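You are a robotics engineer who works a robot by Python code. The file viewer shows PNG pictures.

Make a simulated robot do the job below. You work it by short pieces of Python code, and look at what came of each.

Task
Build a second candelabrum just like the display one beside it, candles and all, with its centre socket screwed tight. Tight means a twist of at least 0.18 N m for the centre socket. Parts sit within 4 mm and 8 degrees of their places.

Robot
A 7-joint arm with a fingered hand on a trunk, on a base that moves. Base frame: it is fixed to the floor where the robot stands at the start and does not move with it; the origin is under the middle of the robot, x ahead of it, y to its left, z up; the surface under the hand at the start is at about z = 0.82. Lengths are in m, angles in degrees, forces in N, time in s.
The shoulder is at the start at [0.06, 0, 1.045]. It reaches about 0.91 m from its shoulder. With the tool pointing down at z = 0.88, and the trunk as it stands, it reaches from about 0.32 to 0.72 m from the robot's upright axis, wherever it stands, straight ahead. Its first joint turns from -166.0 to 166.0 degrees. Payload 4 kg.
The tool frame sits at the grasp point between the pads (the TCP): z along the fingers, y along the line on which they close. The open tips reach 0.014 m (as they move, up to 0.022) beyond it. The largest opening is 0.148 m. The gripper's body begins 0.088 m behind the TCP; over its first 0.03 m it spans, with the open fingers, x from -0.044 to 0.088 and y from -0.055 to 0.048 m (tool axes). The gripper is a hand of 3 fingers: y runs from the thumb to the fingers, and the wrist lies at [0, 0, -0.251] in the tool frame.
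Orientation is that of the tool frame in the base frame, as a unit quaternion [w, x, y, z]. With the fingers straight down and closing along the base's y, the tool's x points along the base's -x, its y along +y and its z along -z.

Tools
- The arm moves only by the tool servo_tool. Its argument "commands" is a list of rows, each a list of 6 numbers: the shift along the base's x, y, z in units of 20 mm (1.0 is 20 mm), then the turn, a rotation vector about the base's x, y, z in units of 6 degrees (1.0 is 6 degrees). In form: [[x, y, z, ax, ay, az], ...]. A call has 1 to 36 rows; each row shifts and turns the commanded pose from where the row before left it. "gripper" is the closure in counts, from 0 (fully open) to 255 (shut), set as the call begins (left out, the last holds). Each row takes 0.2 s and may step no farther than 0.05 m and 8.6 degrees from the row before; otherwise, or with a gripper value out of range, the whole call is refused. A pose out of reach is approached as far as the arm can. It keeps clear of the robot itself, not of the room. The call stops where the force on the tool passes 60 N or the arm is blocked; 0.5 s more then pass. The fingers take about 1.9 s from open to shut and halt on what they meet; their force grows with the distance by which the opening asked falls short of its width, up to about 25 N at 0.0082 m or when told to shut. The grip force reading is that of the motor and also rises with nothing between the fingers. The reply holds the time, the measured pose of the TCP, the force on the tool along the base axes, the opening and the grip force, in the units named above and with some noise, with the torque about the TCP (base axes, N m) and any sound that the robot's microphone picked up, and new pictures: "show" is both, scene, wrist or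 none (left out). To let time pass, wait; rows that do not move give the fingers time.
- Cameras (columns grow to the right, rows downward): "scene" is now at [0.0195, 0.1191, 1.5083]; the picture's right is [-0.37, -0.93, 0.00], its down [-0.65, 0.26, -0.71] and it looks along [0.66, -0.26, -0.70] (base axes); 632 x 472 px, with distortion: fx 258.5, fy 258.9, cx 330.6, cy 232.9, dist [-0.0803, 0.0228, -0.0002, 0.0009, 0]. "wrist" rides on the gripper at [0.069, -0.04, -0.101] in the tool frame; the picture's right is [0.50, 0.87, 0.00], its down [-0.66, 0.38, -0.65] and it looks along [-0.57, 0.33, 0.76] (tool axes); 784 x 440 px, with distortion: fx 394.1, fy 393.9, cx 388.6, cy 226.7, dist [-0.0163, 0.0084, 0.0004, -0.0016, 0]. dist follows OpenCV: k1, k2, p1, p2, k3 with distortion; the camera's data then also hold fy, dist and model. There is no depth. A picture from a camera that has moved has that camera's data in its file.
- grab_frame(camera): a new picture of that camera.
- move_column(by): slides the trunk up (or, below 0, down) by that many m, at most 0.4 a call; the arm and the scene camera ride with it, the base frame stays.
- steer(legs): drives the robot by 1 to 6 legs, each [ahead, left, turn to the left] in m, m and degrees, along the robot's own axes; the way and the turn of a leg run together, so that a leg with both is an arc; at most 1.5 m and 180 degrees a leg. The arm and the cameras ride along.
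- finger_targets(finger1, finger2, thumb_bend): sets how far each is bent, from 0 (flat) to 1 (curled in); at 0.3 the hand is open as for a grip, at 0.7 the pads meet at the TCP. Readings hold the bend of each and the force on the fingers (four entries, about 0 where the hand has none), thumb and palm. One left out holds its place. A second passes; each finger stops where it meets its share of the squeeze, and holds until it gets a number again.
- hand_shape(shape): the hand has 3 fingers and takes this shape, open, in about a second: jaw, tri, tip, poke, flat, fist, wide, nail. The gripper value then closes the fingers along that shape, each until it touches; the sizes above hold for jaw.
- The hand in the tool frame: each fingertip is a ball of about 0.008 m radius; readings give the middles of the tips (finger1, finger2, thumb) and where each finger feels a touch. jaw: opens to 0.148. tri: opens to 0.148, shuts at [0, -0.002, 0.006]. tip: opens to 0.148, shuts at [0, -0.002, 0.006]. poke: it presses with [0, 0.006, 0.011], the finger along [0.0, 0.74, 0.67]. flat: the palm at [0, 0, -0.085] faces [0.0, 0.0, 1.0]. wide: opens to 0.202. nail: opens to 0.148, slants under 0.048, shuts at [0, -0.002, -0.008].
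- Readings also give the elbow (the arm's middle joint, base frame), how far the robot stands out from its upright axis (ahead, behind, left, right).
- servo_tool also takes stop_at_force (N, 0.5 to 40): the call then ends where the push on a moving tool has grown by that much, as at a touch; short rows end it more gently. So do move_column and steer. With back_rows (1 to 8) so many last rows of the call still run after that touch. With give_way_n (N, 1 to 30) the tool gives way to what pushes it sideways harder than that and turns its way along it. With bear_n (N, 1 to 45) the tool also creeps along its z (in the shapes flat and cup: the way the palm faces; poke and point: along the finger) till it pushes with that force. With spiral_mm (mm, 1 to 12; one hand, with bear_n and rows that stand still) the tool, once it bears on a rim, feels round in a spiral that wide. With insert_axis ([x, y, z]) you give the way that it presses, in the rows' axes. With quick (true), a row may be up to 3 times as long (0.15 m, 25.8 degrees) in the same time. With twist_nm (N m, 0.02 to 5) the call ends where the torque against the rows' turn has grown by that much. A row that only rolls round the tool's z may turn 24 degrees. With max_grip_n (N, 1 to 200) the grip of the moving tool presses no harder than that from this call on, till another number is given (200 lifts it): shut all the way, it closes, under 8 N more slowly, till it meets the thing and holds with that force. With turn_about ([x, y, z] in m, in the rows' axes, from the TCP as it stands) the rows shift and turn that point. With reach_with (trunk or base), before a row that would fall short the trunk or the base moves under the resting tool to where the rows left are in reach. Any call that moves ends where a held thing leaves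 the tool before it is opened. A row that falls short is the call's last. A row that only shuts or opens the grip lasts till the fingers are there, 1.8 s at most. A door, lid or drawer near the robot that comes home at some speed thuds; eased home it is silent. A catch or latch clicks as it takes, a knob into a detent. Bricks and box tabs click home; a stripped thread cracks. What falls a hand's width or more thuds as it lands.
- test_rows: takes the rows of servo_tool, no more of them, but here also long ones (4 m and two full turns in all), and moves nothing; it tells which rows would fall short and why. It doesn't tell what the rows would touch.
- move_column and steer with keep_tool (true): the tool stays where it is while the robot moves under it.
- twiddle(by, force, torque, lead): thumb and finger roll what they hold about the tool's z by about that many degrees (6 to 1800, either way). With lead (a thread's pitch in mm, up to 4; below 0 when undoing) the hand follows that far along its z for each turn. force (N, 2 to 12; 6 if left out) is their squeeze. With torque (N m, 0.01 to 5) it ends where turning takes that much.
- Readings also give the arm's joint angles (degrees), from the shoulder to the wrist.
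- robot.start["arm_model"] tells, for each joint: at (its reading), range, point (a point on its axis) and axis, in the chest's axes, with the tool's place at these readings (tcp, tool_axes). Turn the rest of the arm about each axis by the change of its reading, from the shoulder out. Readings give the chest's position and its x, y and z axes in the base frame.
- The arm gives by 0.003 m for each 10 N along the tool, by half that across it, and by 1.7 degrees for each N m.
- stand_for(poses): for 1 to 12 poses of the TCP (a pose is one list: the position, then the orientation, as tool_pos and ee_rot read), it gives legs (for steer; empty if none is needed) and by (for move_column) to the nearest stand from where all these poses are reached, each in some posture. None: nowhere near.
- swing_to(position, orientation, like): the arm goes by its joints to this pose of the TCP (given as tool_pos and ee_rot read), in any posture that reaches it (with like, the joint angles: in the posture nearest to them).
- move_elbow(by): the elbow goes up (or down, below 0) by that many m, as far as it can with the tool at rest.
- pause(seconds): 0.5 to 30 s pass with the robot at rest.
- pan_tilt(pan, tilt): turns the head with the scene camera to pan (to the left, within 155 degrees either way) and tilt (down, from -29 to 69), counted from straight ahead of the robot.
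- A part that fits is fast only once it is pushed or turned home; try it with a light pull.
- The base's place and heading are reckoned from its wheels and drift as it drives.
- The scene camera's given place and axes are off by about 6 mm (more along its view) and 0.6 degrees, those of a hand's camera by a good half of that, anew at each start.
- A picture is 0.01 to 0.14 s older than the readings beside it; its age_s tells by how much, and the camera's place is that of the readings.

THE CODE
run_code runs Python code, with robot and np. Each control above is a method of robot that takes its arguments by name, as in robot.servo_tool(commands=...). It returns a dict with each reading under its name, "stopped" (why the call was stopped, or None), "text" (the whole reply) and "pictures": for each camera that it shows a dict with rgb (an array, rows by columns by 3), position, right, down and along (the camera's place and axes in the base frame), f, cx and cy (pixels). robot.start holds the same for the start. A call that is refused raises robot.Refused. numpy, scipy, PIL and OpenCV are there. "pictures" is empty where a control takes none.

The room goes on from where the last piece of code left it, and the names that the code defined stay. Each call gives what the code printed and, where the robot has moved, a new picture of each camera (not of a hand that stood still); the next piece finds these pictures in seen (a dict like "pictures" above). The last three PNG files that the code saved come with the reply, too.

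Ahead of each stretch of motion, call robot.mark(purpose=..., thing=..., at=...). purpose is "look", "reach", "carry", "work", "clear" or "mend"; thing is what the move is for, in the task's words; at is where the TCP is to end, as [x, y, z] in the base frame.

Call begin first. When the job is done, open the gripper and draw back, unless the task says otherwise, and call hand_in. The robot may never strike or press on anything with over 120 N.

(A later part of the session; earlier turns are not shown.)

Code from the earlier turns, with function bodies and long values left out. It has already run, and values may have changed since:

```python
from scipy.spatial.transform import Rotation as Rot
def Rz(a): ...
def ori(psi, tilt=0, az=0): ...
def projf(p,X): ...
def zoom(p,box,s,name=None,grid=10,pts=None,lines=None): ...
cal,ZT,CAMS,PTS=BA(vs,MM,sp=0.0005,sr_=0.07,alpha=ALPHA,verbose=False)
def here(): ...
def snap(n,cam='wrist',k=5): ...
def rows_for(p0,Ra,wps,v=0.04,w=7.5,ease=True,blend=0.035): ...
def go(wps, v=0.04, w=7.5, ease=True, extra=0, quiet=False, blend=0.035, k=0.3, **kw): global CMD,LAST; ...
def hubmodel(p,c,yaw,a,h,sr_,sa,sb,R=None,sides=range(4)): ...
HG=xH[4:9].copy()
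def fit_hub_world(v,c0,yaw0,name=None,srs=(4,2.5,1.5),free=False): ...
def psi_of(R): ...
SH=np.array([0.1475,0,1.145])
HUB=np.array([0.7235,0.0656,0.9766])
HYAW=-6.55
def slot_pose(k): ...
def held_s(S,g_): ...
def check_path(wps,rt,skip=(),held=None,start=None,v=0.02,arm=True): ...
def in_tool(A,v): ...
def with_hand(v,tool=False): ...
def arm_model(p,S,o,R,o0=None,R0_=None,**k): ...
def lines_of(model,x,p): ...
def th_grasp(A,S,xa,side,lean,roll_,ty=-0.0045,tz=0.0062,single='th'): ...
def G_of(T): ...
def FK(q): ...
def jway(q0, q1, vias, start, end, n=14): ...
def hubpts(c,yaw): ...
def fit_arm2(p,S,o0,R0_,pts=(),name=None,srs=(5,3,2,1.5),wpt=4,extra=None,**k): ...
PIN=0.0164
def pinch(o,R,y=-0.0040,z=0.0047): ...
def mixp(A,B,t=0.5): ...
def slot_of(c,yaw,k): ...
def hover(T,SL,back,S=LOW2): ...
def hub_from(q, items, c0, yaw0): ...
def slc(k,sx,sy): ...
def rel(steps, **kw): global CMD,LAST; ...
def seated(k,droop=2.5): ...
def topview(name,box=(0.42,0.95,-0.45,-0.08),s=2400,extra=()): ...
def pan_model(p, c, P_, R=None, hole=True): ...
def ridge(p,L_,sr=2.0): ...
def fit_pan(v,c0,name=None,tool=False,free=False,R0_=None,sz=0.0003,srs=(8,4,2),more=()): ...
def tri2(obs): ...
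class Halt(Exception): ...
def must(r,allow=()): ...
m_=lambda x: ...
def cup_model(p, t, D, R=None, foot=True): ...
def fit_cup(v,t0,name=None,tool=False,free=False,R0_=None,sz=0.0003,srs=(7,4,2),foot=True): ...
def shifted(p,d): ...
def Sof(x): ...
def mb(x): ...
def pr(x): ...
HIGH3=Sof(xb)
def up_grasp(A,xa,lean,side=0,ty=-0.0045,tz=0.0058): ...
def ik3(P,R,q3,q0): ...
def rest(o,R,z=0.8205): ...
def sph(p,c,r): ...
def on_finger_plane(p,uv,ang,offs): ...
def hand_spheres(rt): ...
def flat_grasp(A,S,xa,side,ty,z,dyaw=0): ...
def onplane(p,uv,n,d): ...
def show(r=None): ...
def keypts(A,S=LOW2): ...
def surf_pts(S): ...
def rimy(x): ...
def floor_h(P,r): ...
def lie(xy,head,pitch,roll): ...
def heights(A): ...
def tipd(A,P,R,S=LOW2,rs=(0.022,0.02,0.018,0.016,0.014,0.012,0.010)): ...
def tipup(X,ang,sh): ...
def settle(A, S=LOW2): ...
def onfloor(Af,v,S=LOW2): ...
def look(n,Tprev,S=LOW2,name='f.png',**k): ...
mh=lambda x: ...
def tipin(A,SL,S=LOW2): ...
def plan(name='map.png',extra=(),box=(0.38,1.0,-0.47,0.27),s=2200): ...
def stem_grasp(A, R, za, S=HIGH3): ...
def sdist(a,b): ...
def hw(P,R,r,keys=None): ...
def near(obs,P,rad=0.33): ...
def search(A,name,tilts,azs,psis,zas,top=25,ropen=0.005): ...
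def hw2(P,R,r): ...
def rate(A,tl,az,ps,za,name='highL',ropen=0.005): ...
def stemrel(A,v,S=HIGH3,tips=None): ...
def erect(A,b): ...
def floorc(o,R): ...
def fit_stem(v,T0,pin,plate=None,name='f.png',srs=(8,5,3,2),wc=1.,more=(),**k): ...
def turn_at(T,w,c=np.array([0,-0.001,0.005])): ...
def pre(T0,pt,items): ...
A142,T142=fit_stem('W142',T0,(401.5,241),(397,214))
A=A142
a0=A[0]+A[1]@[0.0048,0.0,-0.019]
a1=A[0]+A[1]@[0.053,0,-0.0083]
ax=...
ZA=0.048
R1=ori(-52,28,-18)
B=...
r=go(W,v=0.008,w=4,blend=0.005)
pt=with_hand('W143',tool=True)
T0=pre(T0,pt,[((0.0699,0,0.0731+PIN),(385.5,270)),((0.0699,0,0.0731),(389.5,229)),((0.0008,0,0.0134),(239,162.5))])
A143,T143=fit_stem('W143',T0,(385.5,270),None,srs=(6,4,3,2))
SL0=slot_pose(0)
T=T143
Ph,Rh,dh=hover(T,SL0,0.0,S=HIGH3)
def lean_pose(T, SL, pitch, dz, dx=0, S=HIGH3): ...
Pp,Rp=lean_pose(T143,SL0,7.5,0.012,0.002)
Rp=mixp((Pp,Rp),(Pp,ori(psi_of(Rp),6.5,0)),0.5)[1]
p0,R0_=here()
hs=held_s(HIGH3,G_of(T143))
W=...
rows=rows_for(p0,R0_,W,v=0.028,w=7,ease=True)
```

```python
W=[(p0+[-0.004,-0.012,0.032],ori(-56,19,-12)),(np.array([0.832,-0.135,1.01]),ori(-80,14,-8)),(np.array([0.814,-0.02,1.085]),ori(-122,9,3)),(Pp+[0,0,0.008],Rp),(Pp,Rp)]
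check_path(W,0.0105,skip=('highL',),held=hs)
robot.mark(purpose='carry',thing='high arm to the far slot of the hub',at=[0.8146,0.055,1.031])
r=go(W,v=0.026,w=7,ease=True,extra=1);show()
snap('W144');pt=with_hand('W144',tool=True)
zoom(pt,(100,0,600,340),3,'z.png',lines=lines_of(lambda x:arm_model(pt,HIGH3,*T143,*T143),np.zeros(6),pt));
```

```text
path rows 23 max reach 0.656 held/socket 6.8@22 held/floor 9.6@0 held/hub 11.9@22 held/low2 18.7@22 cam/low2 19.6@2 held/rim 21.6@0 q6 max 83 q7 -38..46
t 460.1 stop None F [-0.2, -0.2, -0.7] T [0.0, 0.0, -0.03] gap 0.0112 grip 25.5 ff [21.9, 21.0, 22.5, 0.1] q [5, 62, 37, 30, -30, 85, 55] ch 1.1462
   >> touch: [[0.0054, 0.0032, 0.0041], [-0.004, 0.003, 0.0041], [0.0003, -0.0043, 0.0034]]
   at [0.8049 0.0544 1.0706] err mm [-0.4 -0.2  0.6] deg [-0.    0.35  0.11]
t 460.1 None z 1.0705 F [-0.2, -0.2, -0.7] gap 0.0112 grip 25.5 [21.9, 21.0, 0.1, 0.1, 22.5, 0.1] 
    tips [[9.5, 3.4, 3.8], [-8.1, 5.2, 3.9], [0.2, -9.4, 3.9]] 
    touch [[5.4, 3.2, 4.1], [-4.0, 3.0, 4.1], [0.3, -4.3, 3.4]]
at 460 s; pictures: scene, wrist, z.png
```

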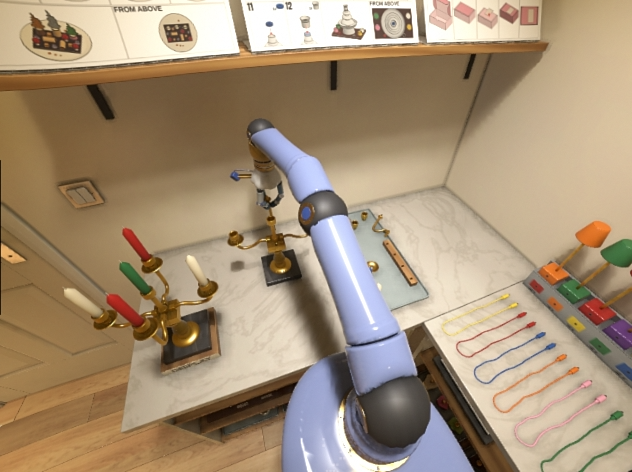

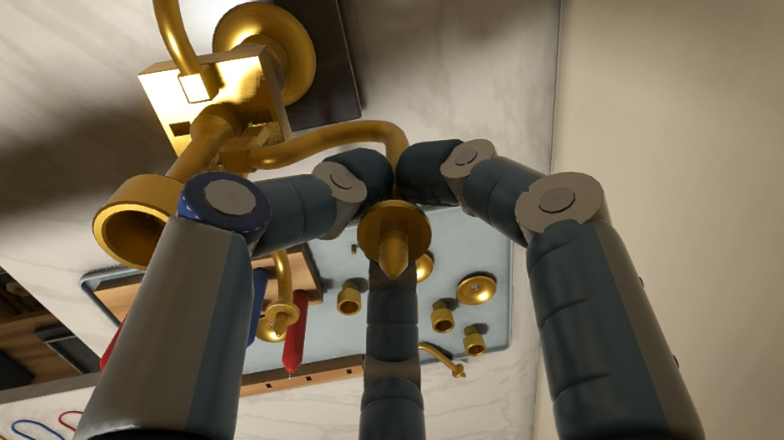

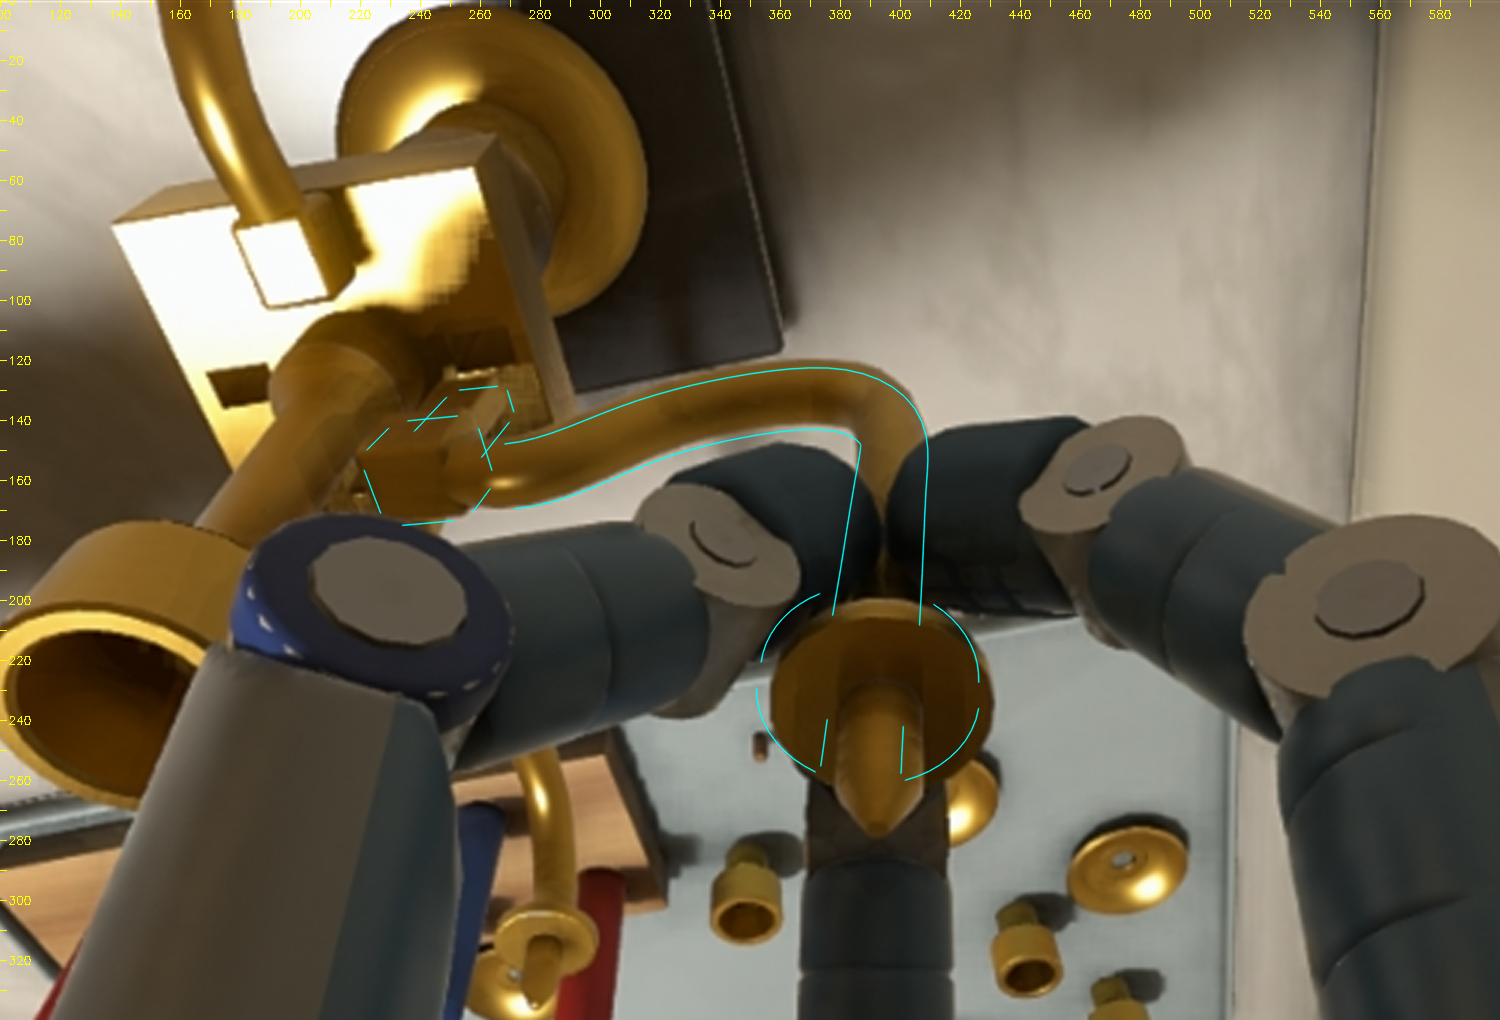

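```python
T0=pre(T143,pt,[((0.0699,0,0.0731+PIN),(392.5,275.5)),((0.0699,0,0.0731),(394,234.5)),((0.0008,0,0.0134),(238,161.5))])
A144,T144=fit_stem('W144',T0,(392.5,275.5),None,srs=(5,3,2))
c,yw=fit_hub_world('W144',HUB,HYAW,srs=(6,4,2.5,1.5));SL=slot_of(c,yw,0);pp=CAMS['W144']
tipin(A144,SL,HIGH3)
def enh(pp,box,s,name,lo=10,hi=150,**k):
    q=dict(pp);q['rgb']=np.clip((pp['rgb'].astype(float)-lo)/(hi-lo)*255,0,255).astype(np.uint8);return zoom(q,box,s,name,**k)
mh=lambda x:hubmodel(pp,x[:3],x[3],*HG,R=np.eye(3))
def tenon_pts(A,S=HIGH3): return np.array([A[0]+A[1]@[sx*S['tx'],sy*S['ty'],-S['tz']] for sx,sy in((-1,-1),(-1,1),(1,1),(1,-1))])
def slot_pts(c,yw,k): return np.array([c+Rz(yw)@slc(k,sx,sy) for sx,sy in((-1,-1),(-1,1),(1,1),(1,-1),(-1,-1))])
enh(pp,(205,95,305,185),14,'h.png',lines=[projf(pp,slot_pts(c,yw,0))],pts=projf(pp,tenon_pts(A144)))
zoom(pp,(120,35,310,185),7,'h2.png',lines=lines_of(mh,np.r_[c,yw],pp));
```

```text
pre [ 6.5  5.6 -4.9 -3.5] [ 0.3  0.5 -1.1 -0.7 -0.3  0.1]
  arm fit: shift mm [ 0.37  0.81 -2.8 ] turn [-4.28 -4.63  5.29] med px 0.27 pts [ 0.1  0.4 -0.2 -0. ]
    f1 z_arm 49.6 gap -2.5 ang 37
    f2 z_arm 48.4 gap -1.8 ang -101
    th z_arm 49.8 gap -1.3 ang 147
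    stem vs tool axis 4.7 deg tenon az -127
   belly 178.8 tenon 165.5 elev 83 z_arm in tool [ 0.055 -0.062 -0.997]
W144 hub [0.7243 0.0655 0.9776] yaw -5.55 tilt [-0.01 -0.03]
tip in slot frame [ 0.22 -2.85 12.18] rot [-0.95 -6.54 -1.12]
at 460 s; pictures: f.png, h.png, h2.png
```

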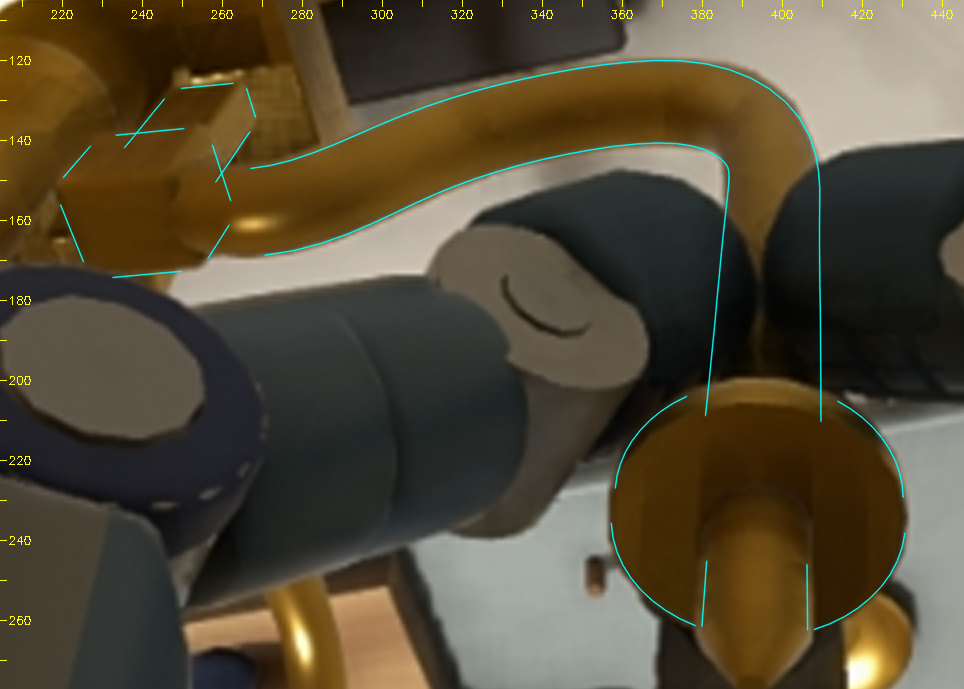

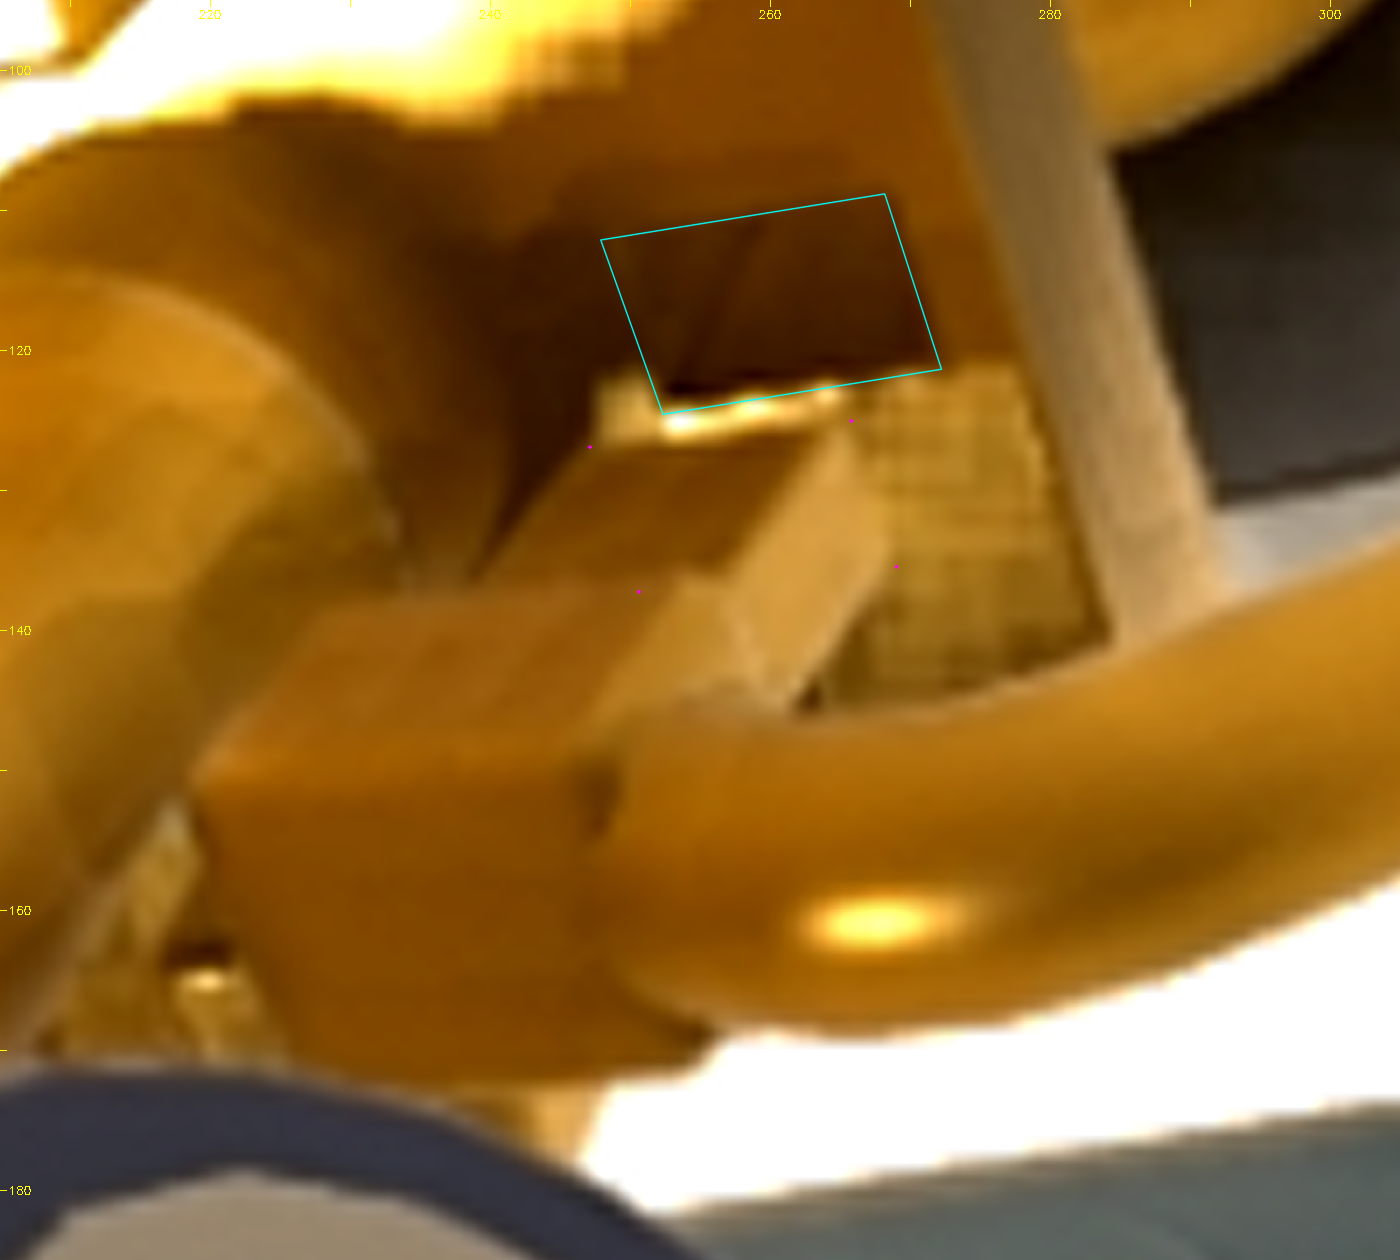

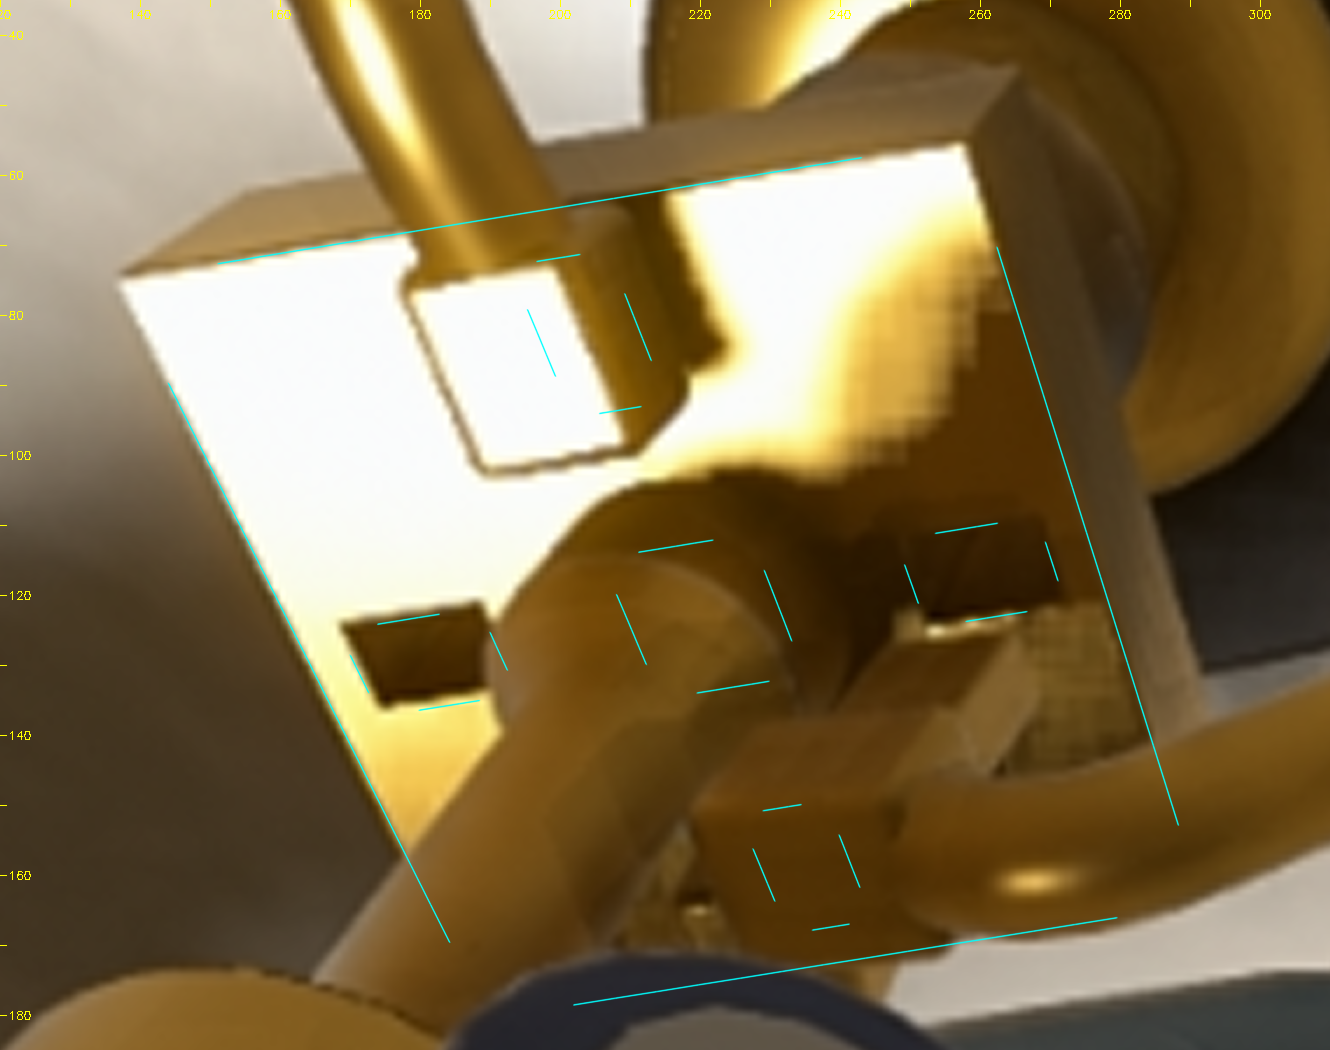

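```python
SL=slot_of((c+HUB)/2,-6.2,0)
P,R=lean_pose(T144,SL,5.7,0.0025,0.0002);print(P,np.linalg.norm(P-0.251*R[:,2]-SH))
r=go([(P,R)],v=0.004,w=1.5,ease=True);show()
snap('W145');pt=with_hand('W145',tool=True)
A145,T145=fit_stem('W145',T144,None,None,srs=(5,3,2))
c,yw=fit_hub_world('W145',HUB,HYAW,srs=(6,4,2.5,1.5));SL=slot_of(c,yw,0);pp=CAMS['W145']
tipin(A145,SL,HIGH3)
enh(pp,(205,95,305,185),14,'h.png',lines=[projf(pp,slot_pts(c,yw,0))],pts=projf(pp,tenon_pts(A145)));
```

```text
[0.8058 0.0562 1.0595] 0.6574404859105158
t 461.4 stop None F [-1.0, 0.0, -1.6] T [-0.02, -0.03, 0.0] gap 0.0112 grip 25.4 ff [21.8, 21.0, 22.5, 0.0] q [5, 64, 37, 28, -30, 86, 54] ch 1.1462
   >> touch: [[0.0046, 0.0029, 0.004], [-0.0035, 0.0035, 0.004], [-0.0001, -0.0043, 0.0031]]
   at [0.806  0.0558 1.0588] err mm [ 0.2 -0.4 -0.7] deg [-0.12 -0.03 -0.54]
t 461.4 None z 1.0583 F [-1.0, 0.0, -1.6] gap 0.0112 grip 25.4 [21.8, 21.0, 0.1, 0.1, 22.5, 0.0] 
    tips [[9.5, 3.4, 3.8], [-8.1, 5.2, 3.9], [0.2, -9.4, 3.9]] 
    touch [[4.6, 2.9, 4.0], [-3.5, 3.5, 4.0], [-0.1, -4.3, 3.1]]
  arm fit: shift mm [ 0.15  0.04 -0.16] turn [-0.08  0.04  0.04] med px 0.20 pts [-0.2 -0.2]
    f1 z_arm 49.3 gap -2.6 ang 37
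    f2 z_arm 48.1 gap -1.7 ang -101
    th z_arm 49.5 gap -1.3 ang 147
    stem vs tool axis 4.8 deg tenon az -127
   belly 167.4 tenon 154.7 elev 84 z_arm in tool [ 0.054 -0.063 -0.997]
W145 hub [0.7215 0.0646 0.9712] yaw -5.77 tilt [-0.1  -0.13]
tip in slot frame [2.93 1.13 7.78] rot [-0.18 -5.82 -1.01]
at 461 s; pictures: scene, wrist, f.png, h.png
```

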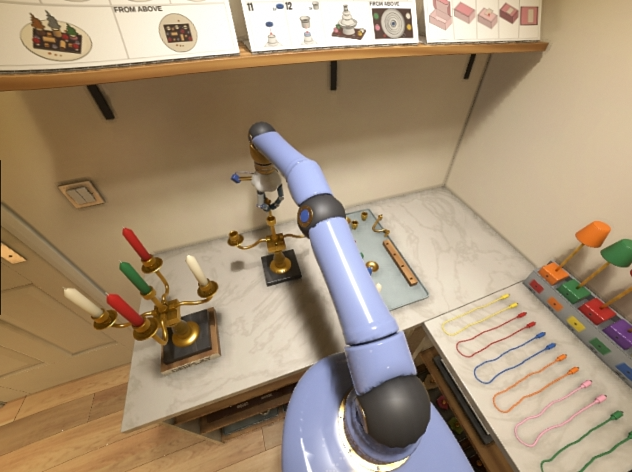

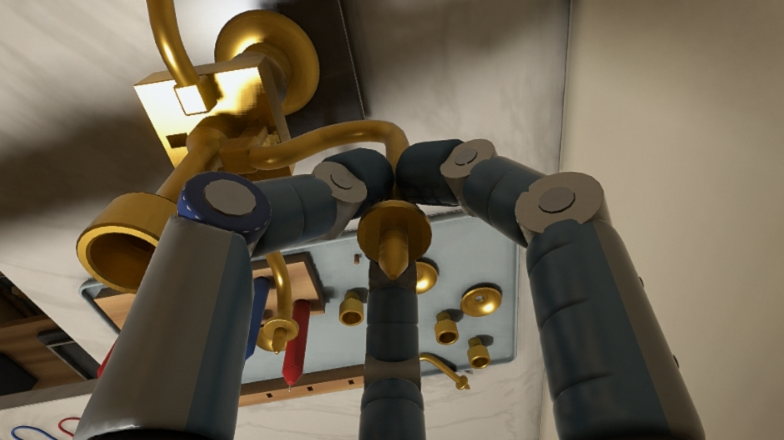

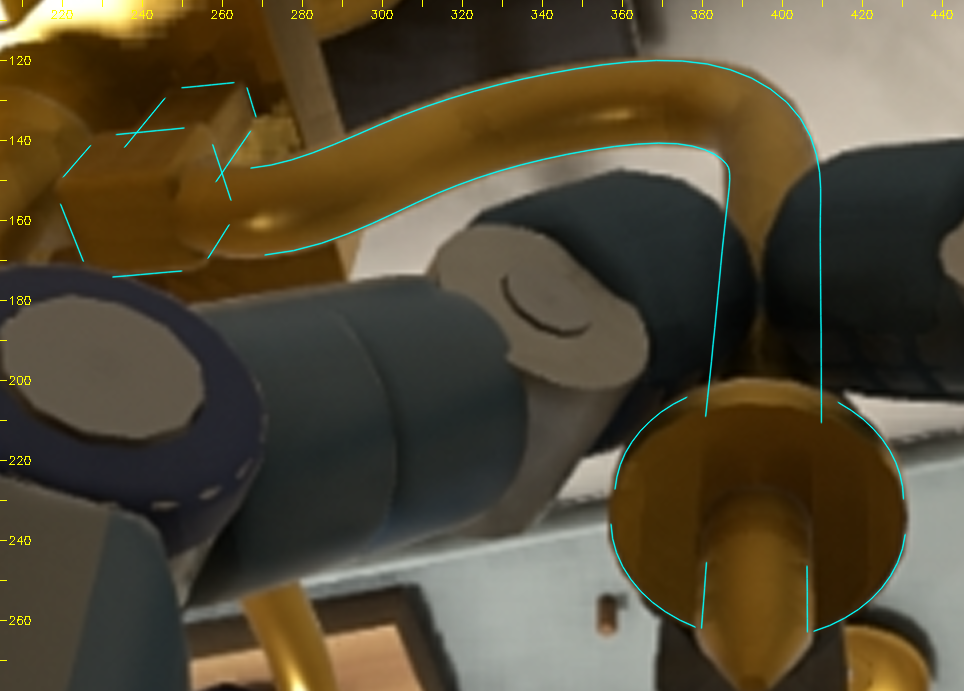

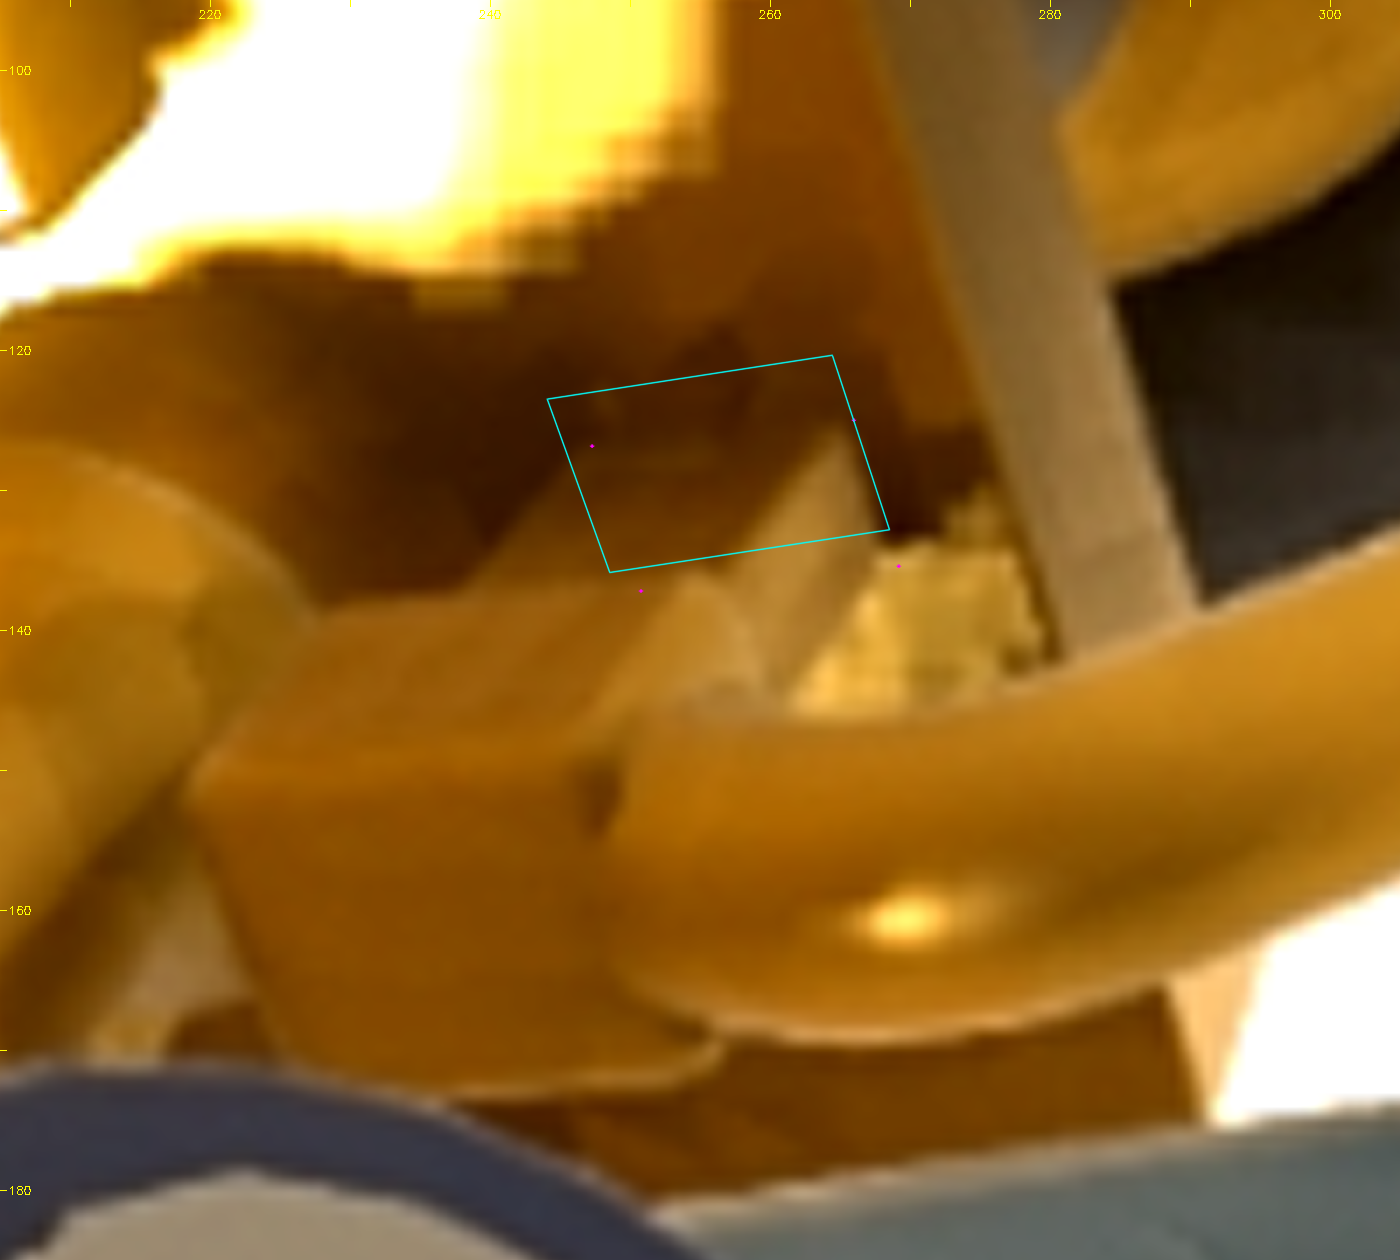

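```python
cc_=np.array([0.7239,0.0655,0.977])
h=HG[0];cor=np.array([[h,h,0],[-h,h,0],[-h,-h,0],[h,-h,0],[h,h,0]])
zoom(pp,(120,45,310,195),9,'h2.png',lines=[projf(pp,cc_+cor@Rz(-6.2).T),projf(pp,slot_pts(cc_,-6.2,0)),projf(pp,slot_pts(cc_,-6.2,2))])
tipin(A145,slot_of(cc_,-6.2,0),HIGH3);
```

```text
tip in slot frame [0.63 0.15 2.02] rot [-0.16 -5.82 -0.57]
at 461 s; pictures: h2.png
```

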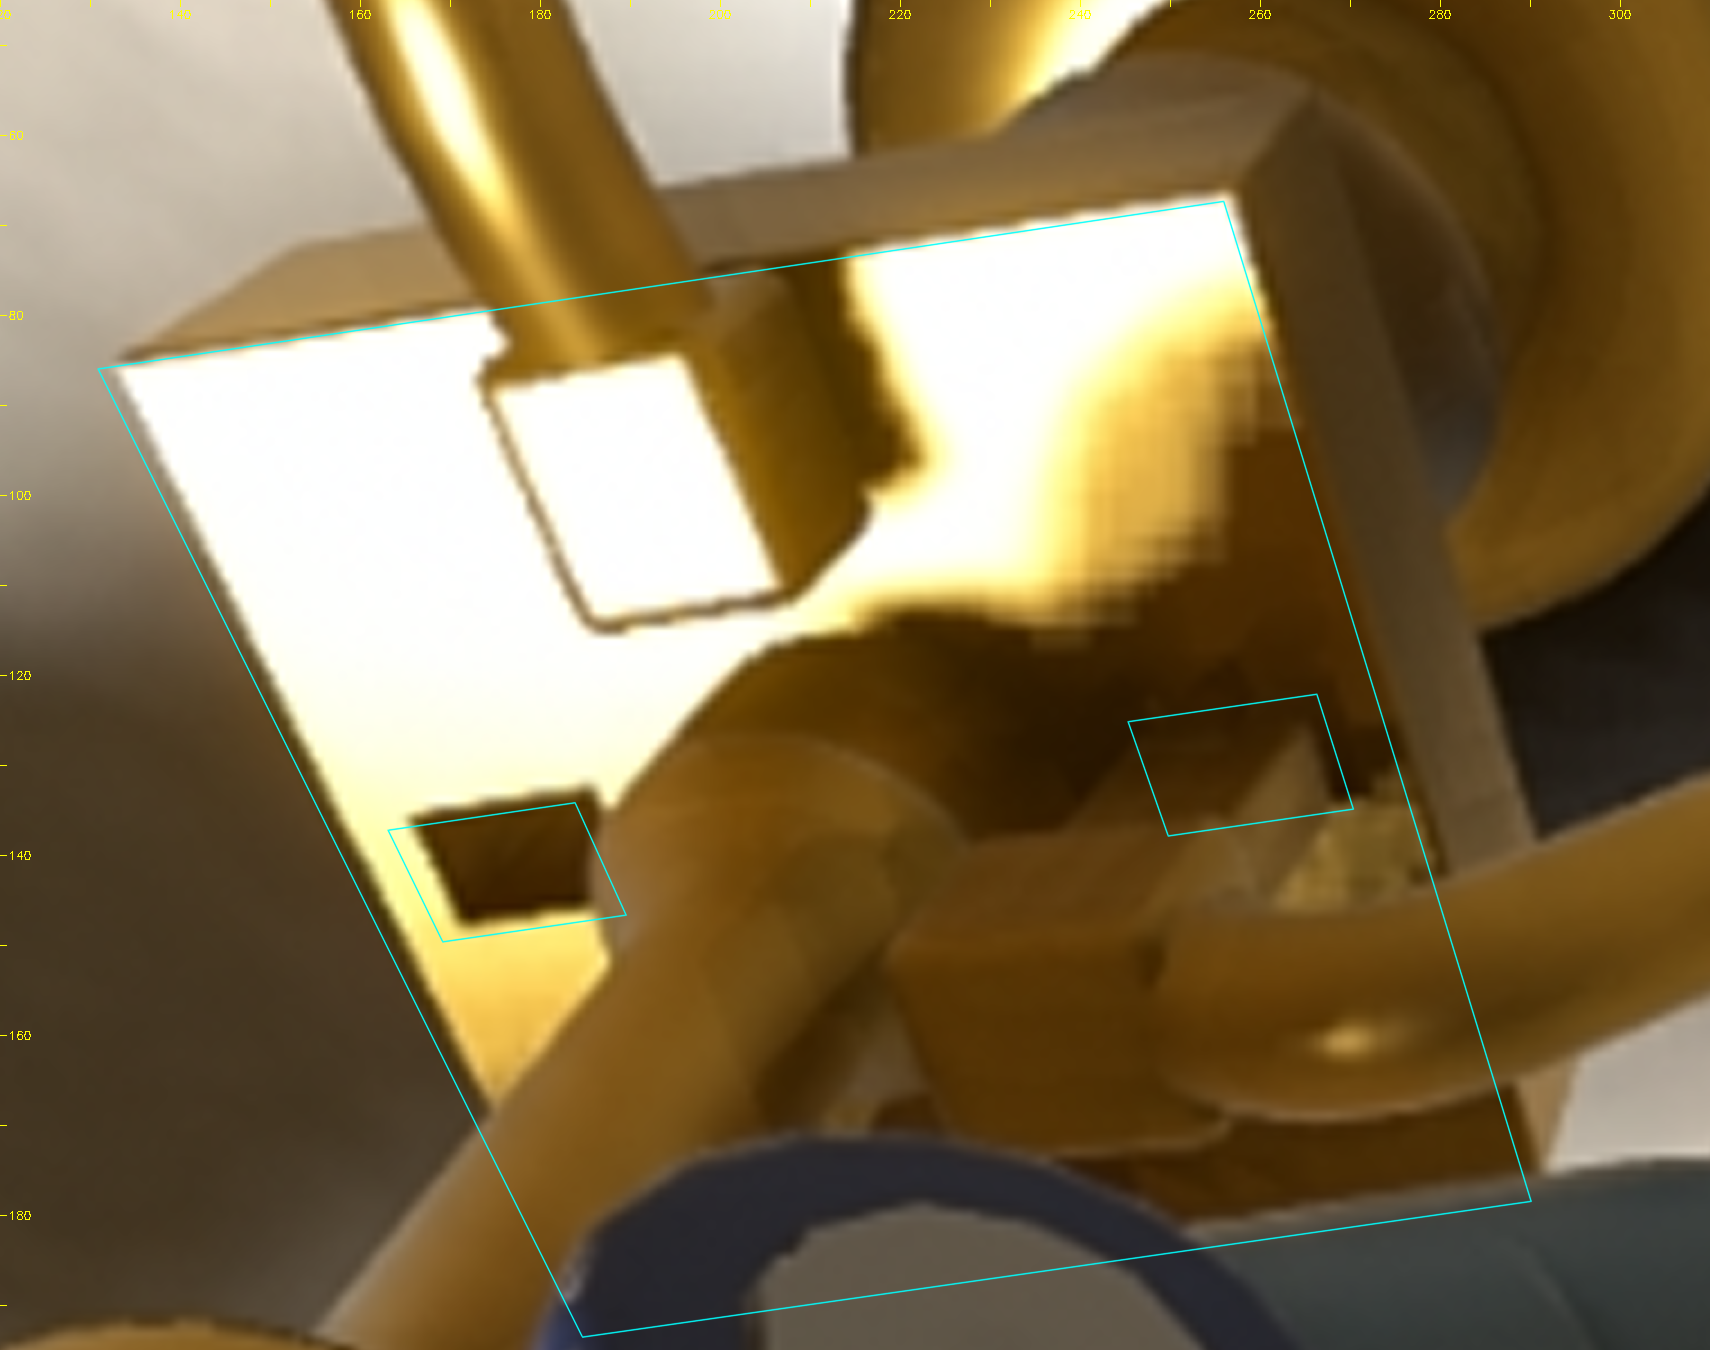

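```python
c,yw=hub_from(pp,[((-h,h,0),(132.8,85.7)),((h,h,0),(257,66.3)),((-0.0262,0.0034,0),(165.3,135.9)),((-0.0156,0.0034,0),(186.3,132.3)),((-0.0262,-0.0034,0),(171.2,148)),((0.0262,0.0034,0),(267.8,120.5)),((0.0262,-0.0034,0),(271.7,133.3))],cc_,-6.2)
SL=slot_of(c,yw,0);e=tipin(A145,SL,HIGH3)
robot.mark(purpose='work',thing='high arm: tenon into the far slot',at=[0.8146,0.055,1.031])
d=SL[1]@[-e[0],-e[1],0];print(d)
r=rel([(d+[0,0,-0.0005],1),([0,0,-(e[2]+0.0045)],5)],stop_at_force=1.8);show()
snap('W146');pt=with_hand('W146',tool=True);pp=CAMS['W146']
A146,T146=fit_stem('W146',T145,None,None,srs=(5,3,2),tenon=False);tipin(A146,SL,HIGH3)
enh(pp,(205,95,305,185),14,'h.png',lines=[projf(pp,slot_pts(c,yw,0))],pts=projf(pp,tenon_pts(A146)));
```

```text
hub [0.7242 0.0654 0.9752] yaw -5.92 res 0.6
tip in slot frame [0.28 0.1  3.83] rot [-0.17 -5.82 -0.85]
[-0.0003 -0.0001  0.    ]
t 462.7 stop stopped in row 4: the force on the tool changed by as much as was asked; the commanded pose now lies on the row's line, as far along as the tool got F [-0.7, 0.2, -0.8] T [0.03, -0.02, 0.01] gap 0.0113 grip 24.8 ff [22.4, 21.4, 22.1, 0.1] q [5, 64, 37, 29, -30, 85, 55] ch 1.1461
   >> touch: [[0.0054, 0.0023, 0.0035], [-0.0045, 0.0038, 0.0046], [-0.0002, -0.004, 0.0028]]
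   >> stopped in row 4: the force on the tool changed by as much as was asked; the commanded pose now lies on the row's line, as far along as the tool got
   at [0.8052 0.0552 1.057 ] moved mm [-0.8 -0.6 -1.9] asked [-0.3 -0.1 -8.8]
t 462.7 stopped in row 4: the force on the tool changed by as much as was asked; the commanded pose now lies on the row's line, as far along as the tool got z 1.0573 F [-0.7, 0.2, -0.8] gap 0.0113 grip 24.8 [22.4, 21.4, 0.1, 0.0, 22.1, 0.1] 
    tips [[8.9, 5.2, 4.1], [-8.1, 5.2, 3.9], [-0.3, -8.3, 3.4]] 
    touch [[5.4, 2.3, 3.5], [-4.5, 3.8, 4.6], [-0.2, -4.0, 2.8]]
  arm fit: shift mm [ 0.92 -1.16 -0.69] turn [0.92 0.35 0.76] med px 0.22 pts [-0.3 -0.1]
    f1 z_arm 48.8 gap -2.5 ang 28
    f2 z_arm 48.2 gap -1.9 ang -101
    th z_arm 49.7 gap -2.1 ang 151
    stem vs tool axis 3.9 deg tenon az -126
   belly 165.8 tenon 153.8 elev 85 z_arm in tool [ 0.049 -0.046 -0.998]
tip in slot frame [-1.4   1.05  2.92] rot [ 0.62 -5.05 -1.54]
at 463 s; pictures: scene, wrist, f.png, h.png
```

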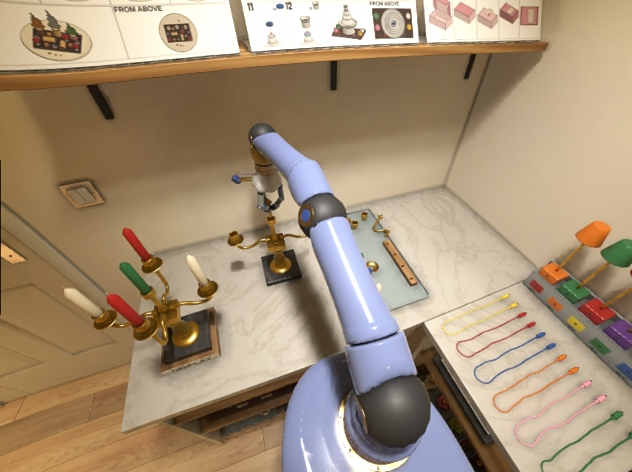

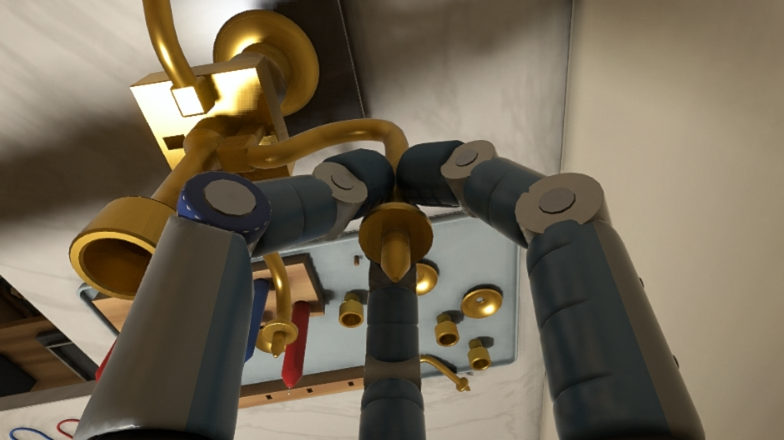

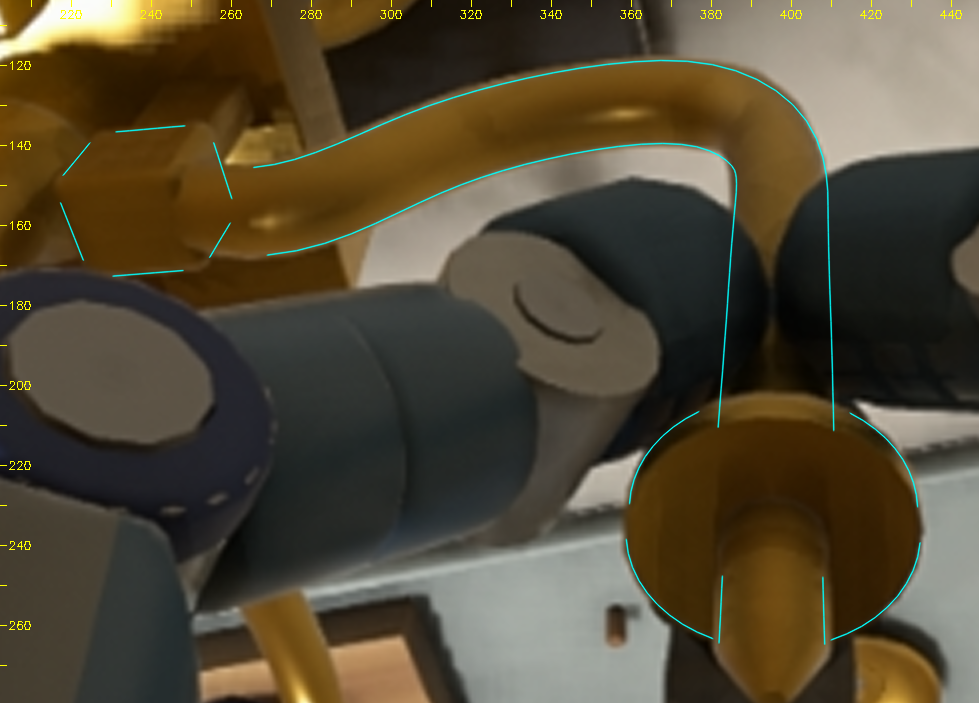

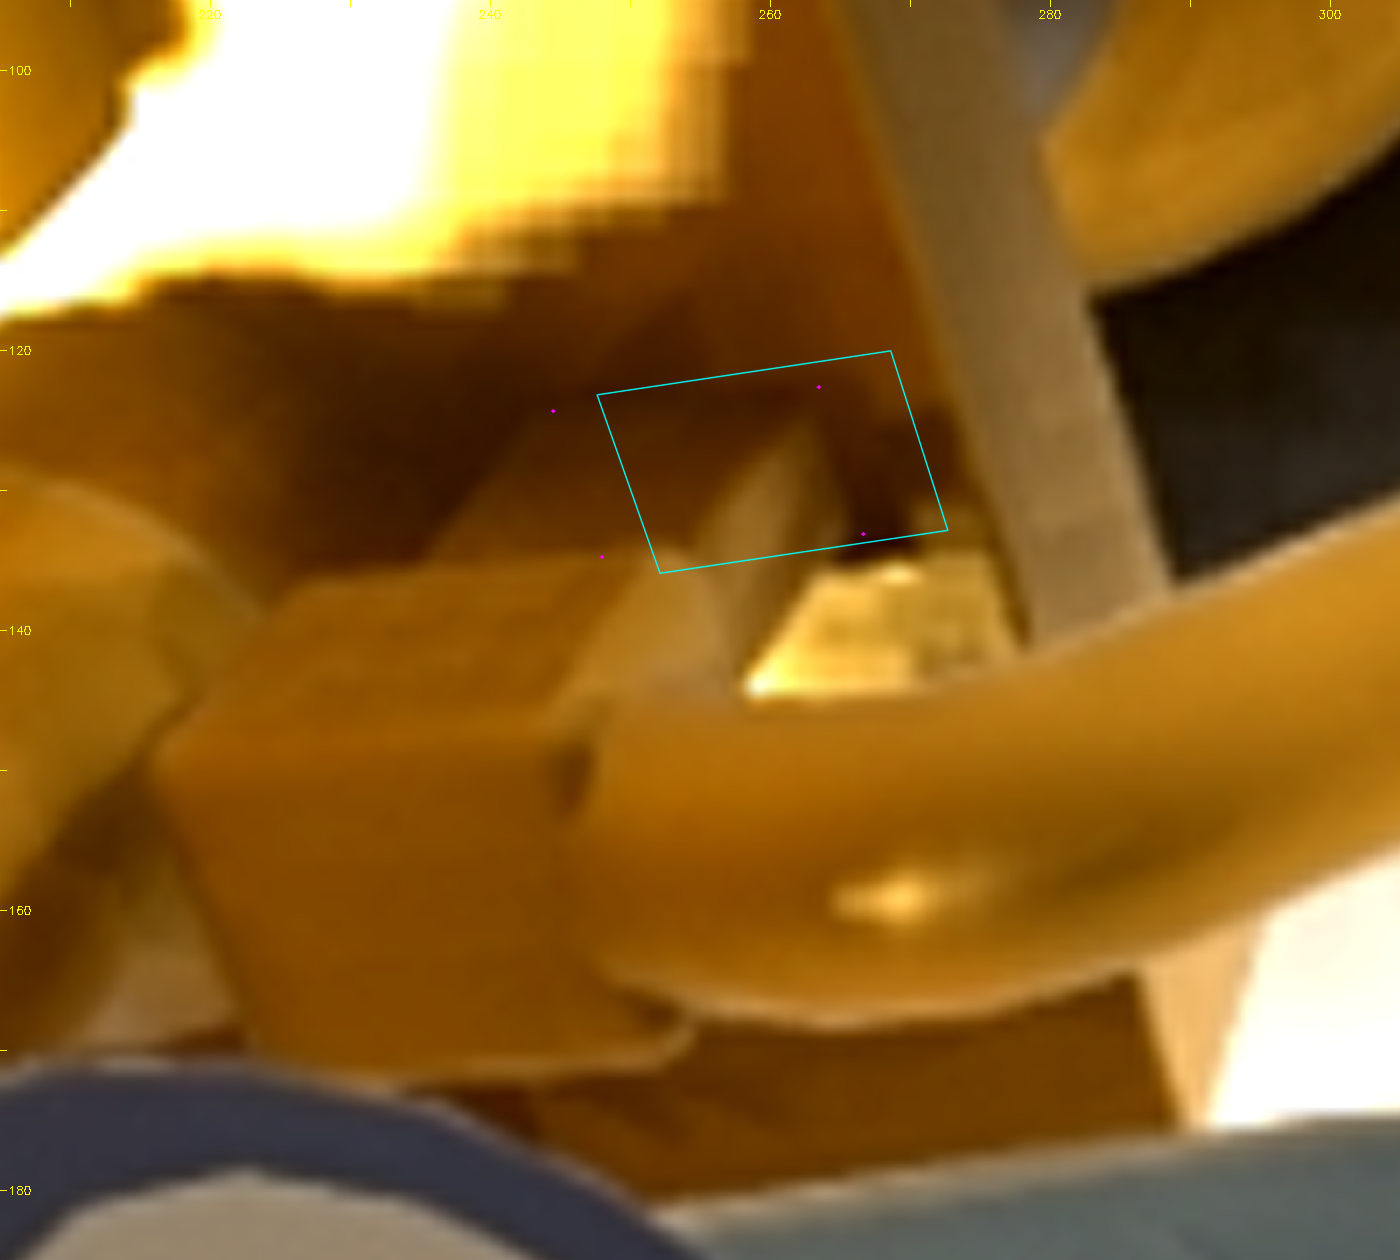

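```python
d=SL[1]@[0.0014,-0.0002,0]
r=rel([(d+[0,0,0.0003],2),([0,0,-0.0063],5)],stop_at_force=2.2);show()
snap('W147');pt=with_hand('W147',tool=True);pp=CAMS['W147']
SL=slot_of(np.array([0.7237,0.0653,0.9773]),-6.2,0)
A147,T147=fit_stem('W147',T146,None,None,srs=(5,3,2),tenon=False);tipin(A147,SL,HIGH3)
enh(pp,(205,95,305,185),14,'h.png',lines=[projf(pp,slot_pts(np.array([0.7237,0.0653,0.9773]),-6.2,0))],pts=projf(pp,tenon_pts(A147)));
```

```text
t 465.0 stop None F [1.0, -0.1, -0.4] T [0.03, -0.03, -0.02] gap 0.0112 grip 25.2 ff [23.4, 21.6, 20.0, 0.0] q [5, 64, 37, 29, -30, 85, 54] ch 1.1462
   >> touch: [[0.0053, 0.0029, 0.0047], [-0.0039, 0.0038, 0.0041], [0.0, -0.0042, 0.0036]]
   at [0.8074 0.0551 1.0513] moved mm [ 2.3 -0.1 -5.7] asked [ 1.4 -0.3 -6. ]
t 465.0 None z 1.0517 F [1.0, -0.1, -0.4] gap 0.0112 grip 25.2 [23.4, 21.6, 0.1, 0.0, 20.0, 0.0] 
    tips [[8.9, 5.2, 4.1], [-8.1, 5.2, 3.9], [-0.3, -8.3, 3.4]] 
    touch [[5.3, 2.9, 4.7], [-3.9, 3.8, 4.1], [0.0, -4.2, 3.6]]
  arm fit: shift mm [-0.4   0.52  0.12] turn [ 0.06  0.21 -0.52] med px 0.22 pts [-0.3  0.1]
    f1 z_arm 48.8 gap -2.5 ang 28
    f2 z_arm 48.2 gap -2.0 ang -103
    th z_arm 49.7 gap -2.0 ang 150
    stem vs tool axis 3.7 deg tenon az -126
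   belly 160.1 tenon 147.9 elev 85 z_arm in tool [ 0.045 -0.046 -0.998]
tip in slot frame [ 1.69  0.81 -5.06] rot [ 0.85 -5.21 -0.64]
at 465 s; pictures: scene, wrist, f.png, h.png
```

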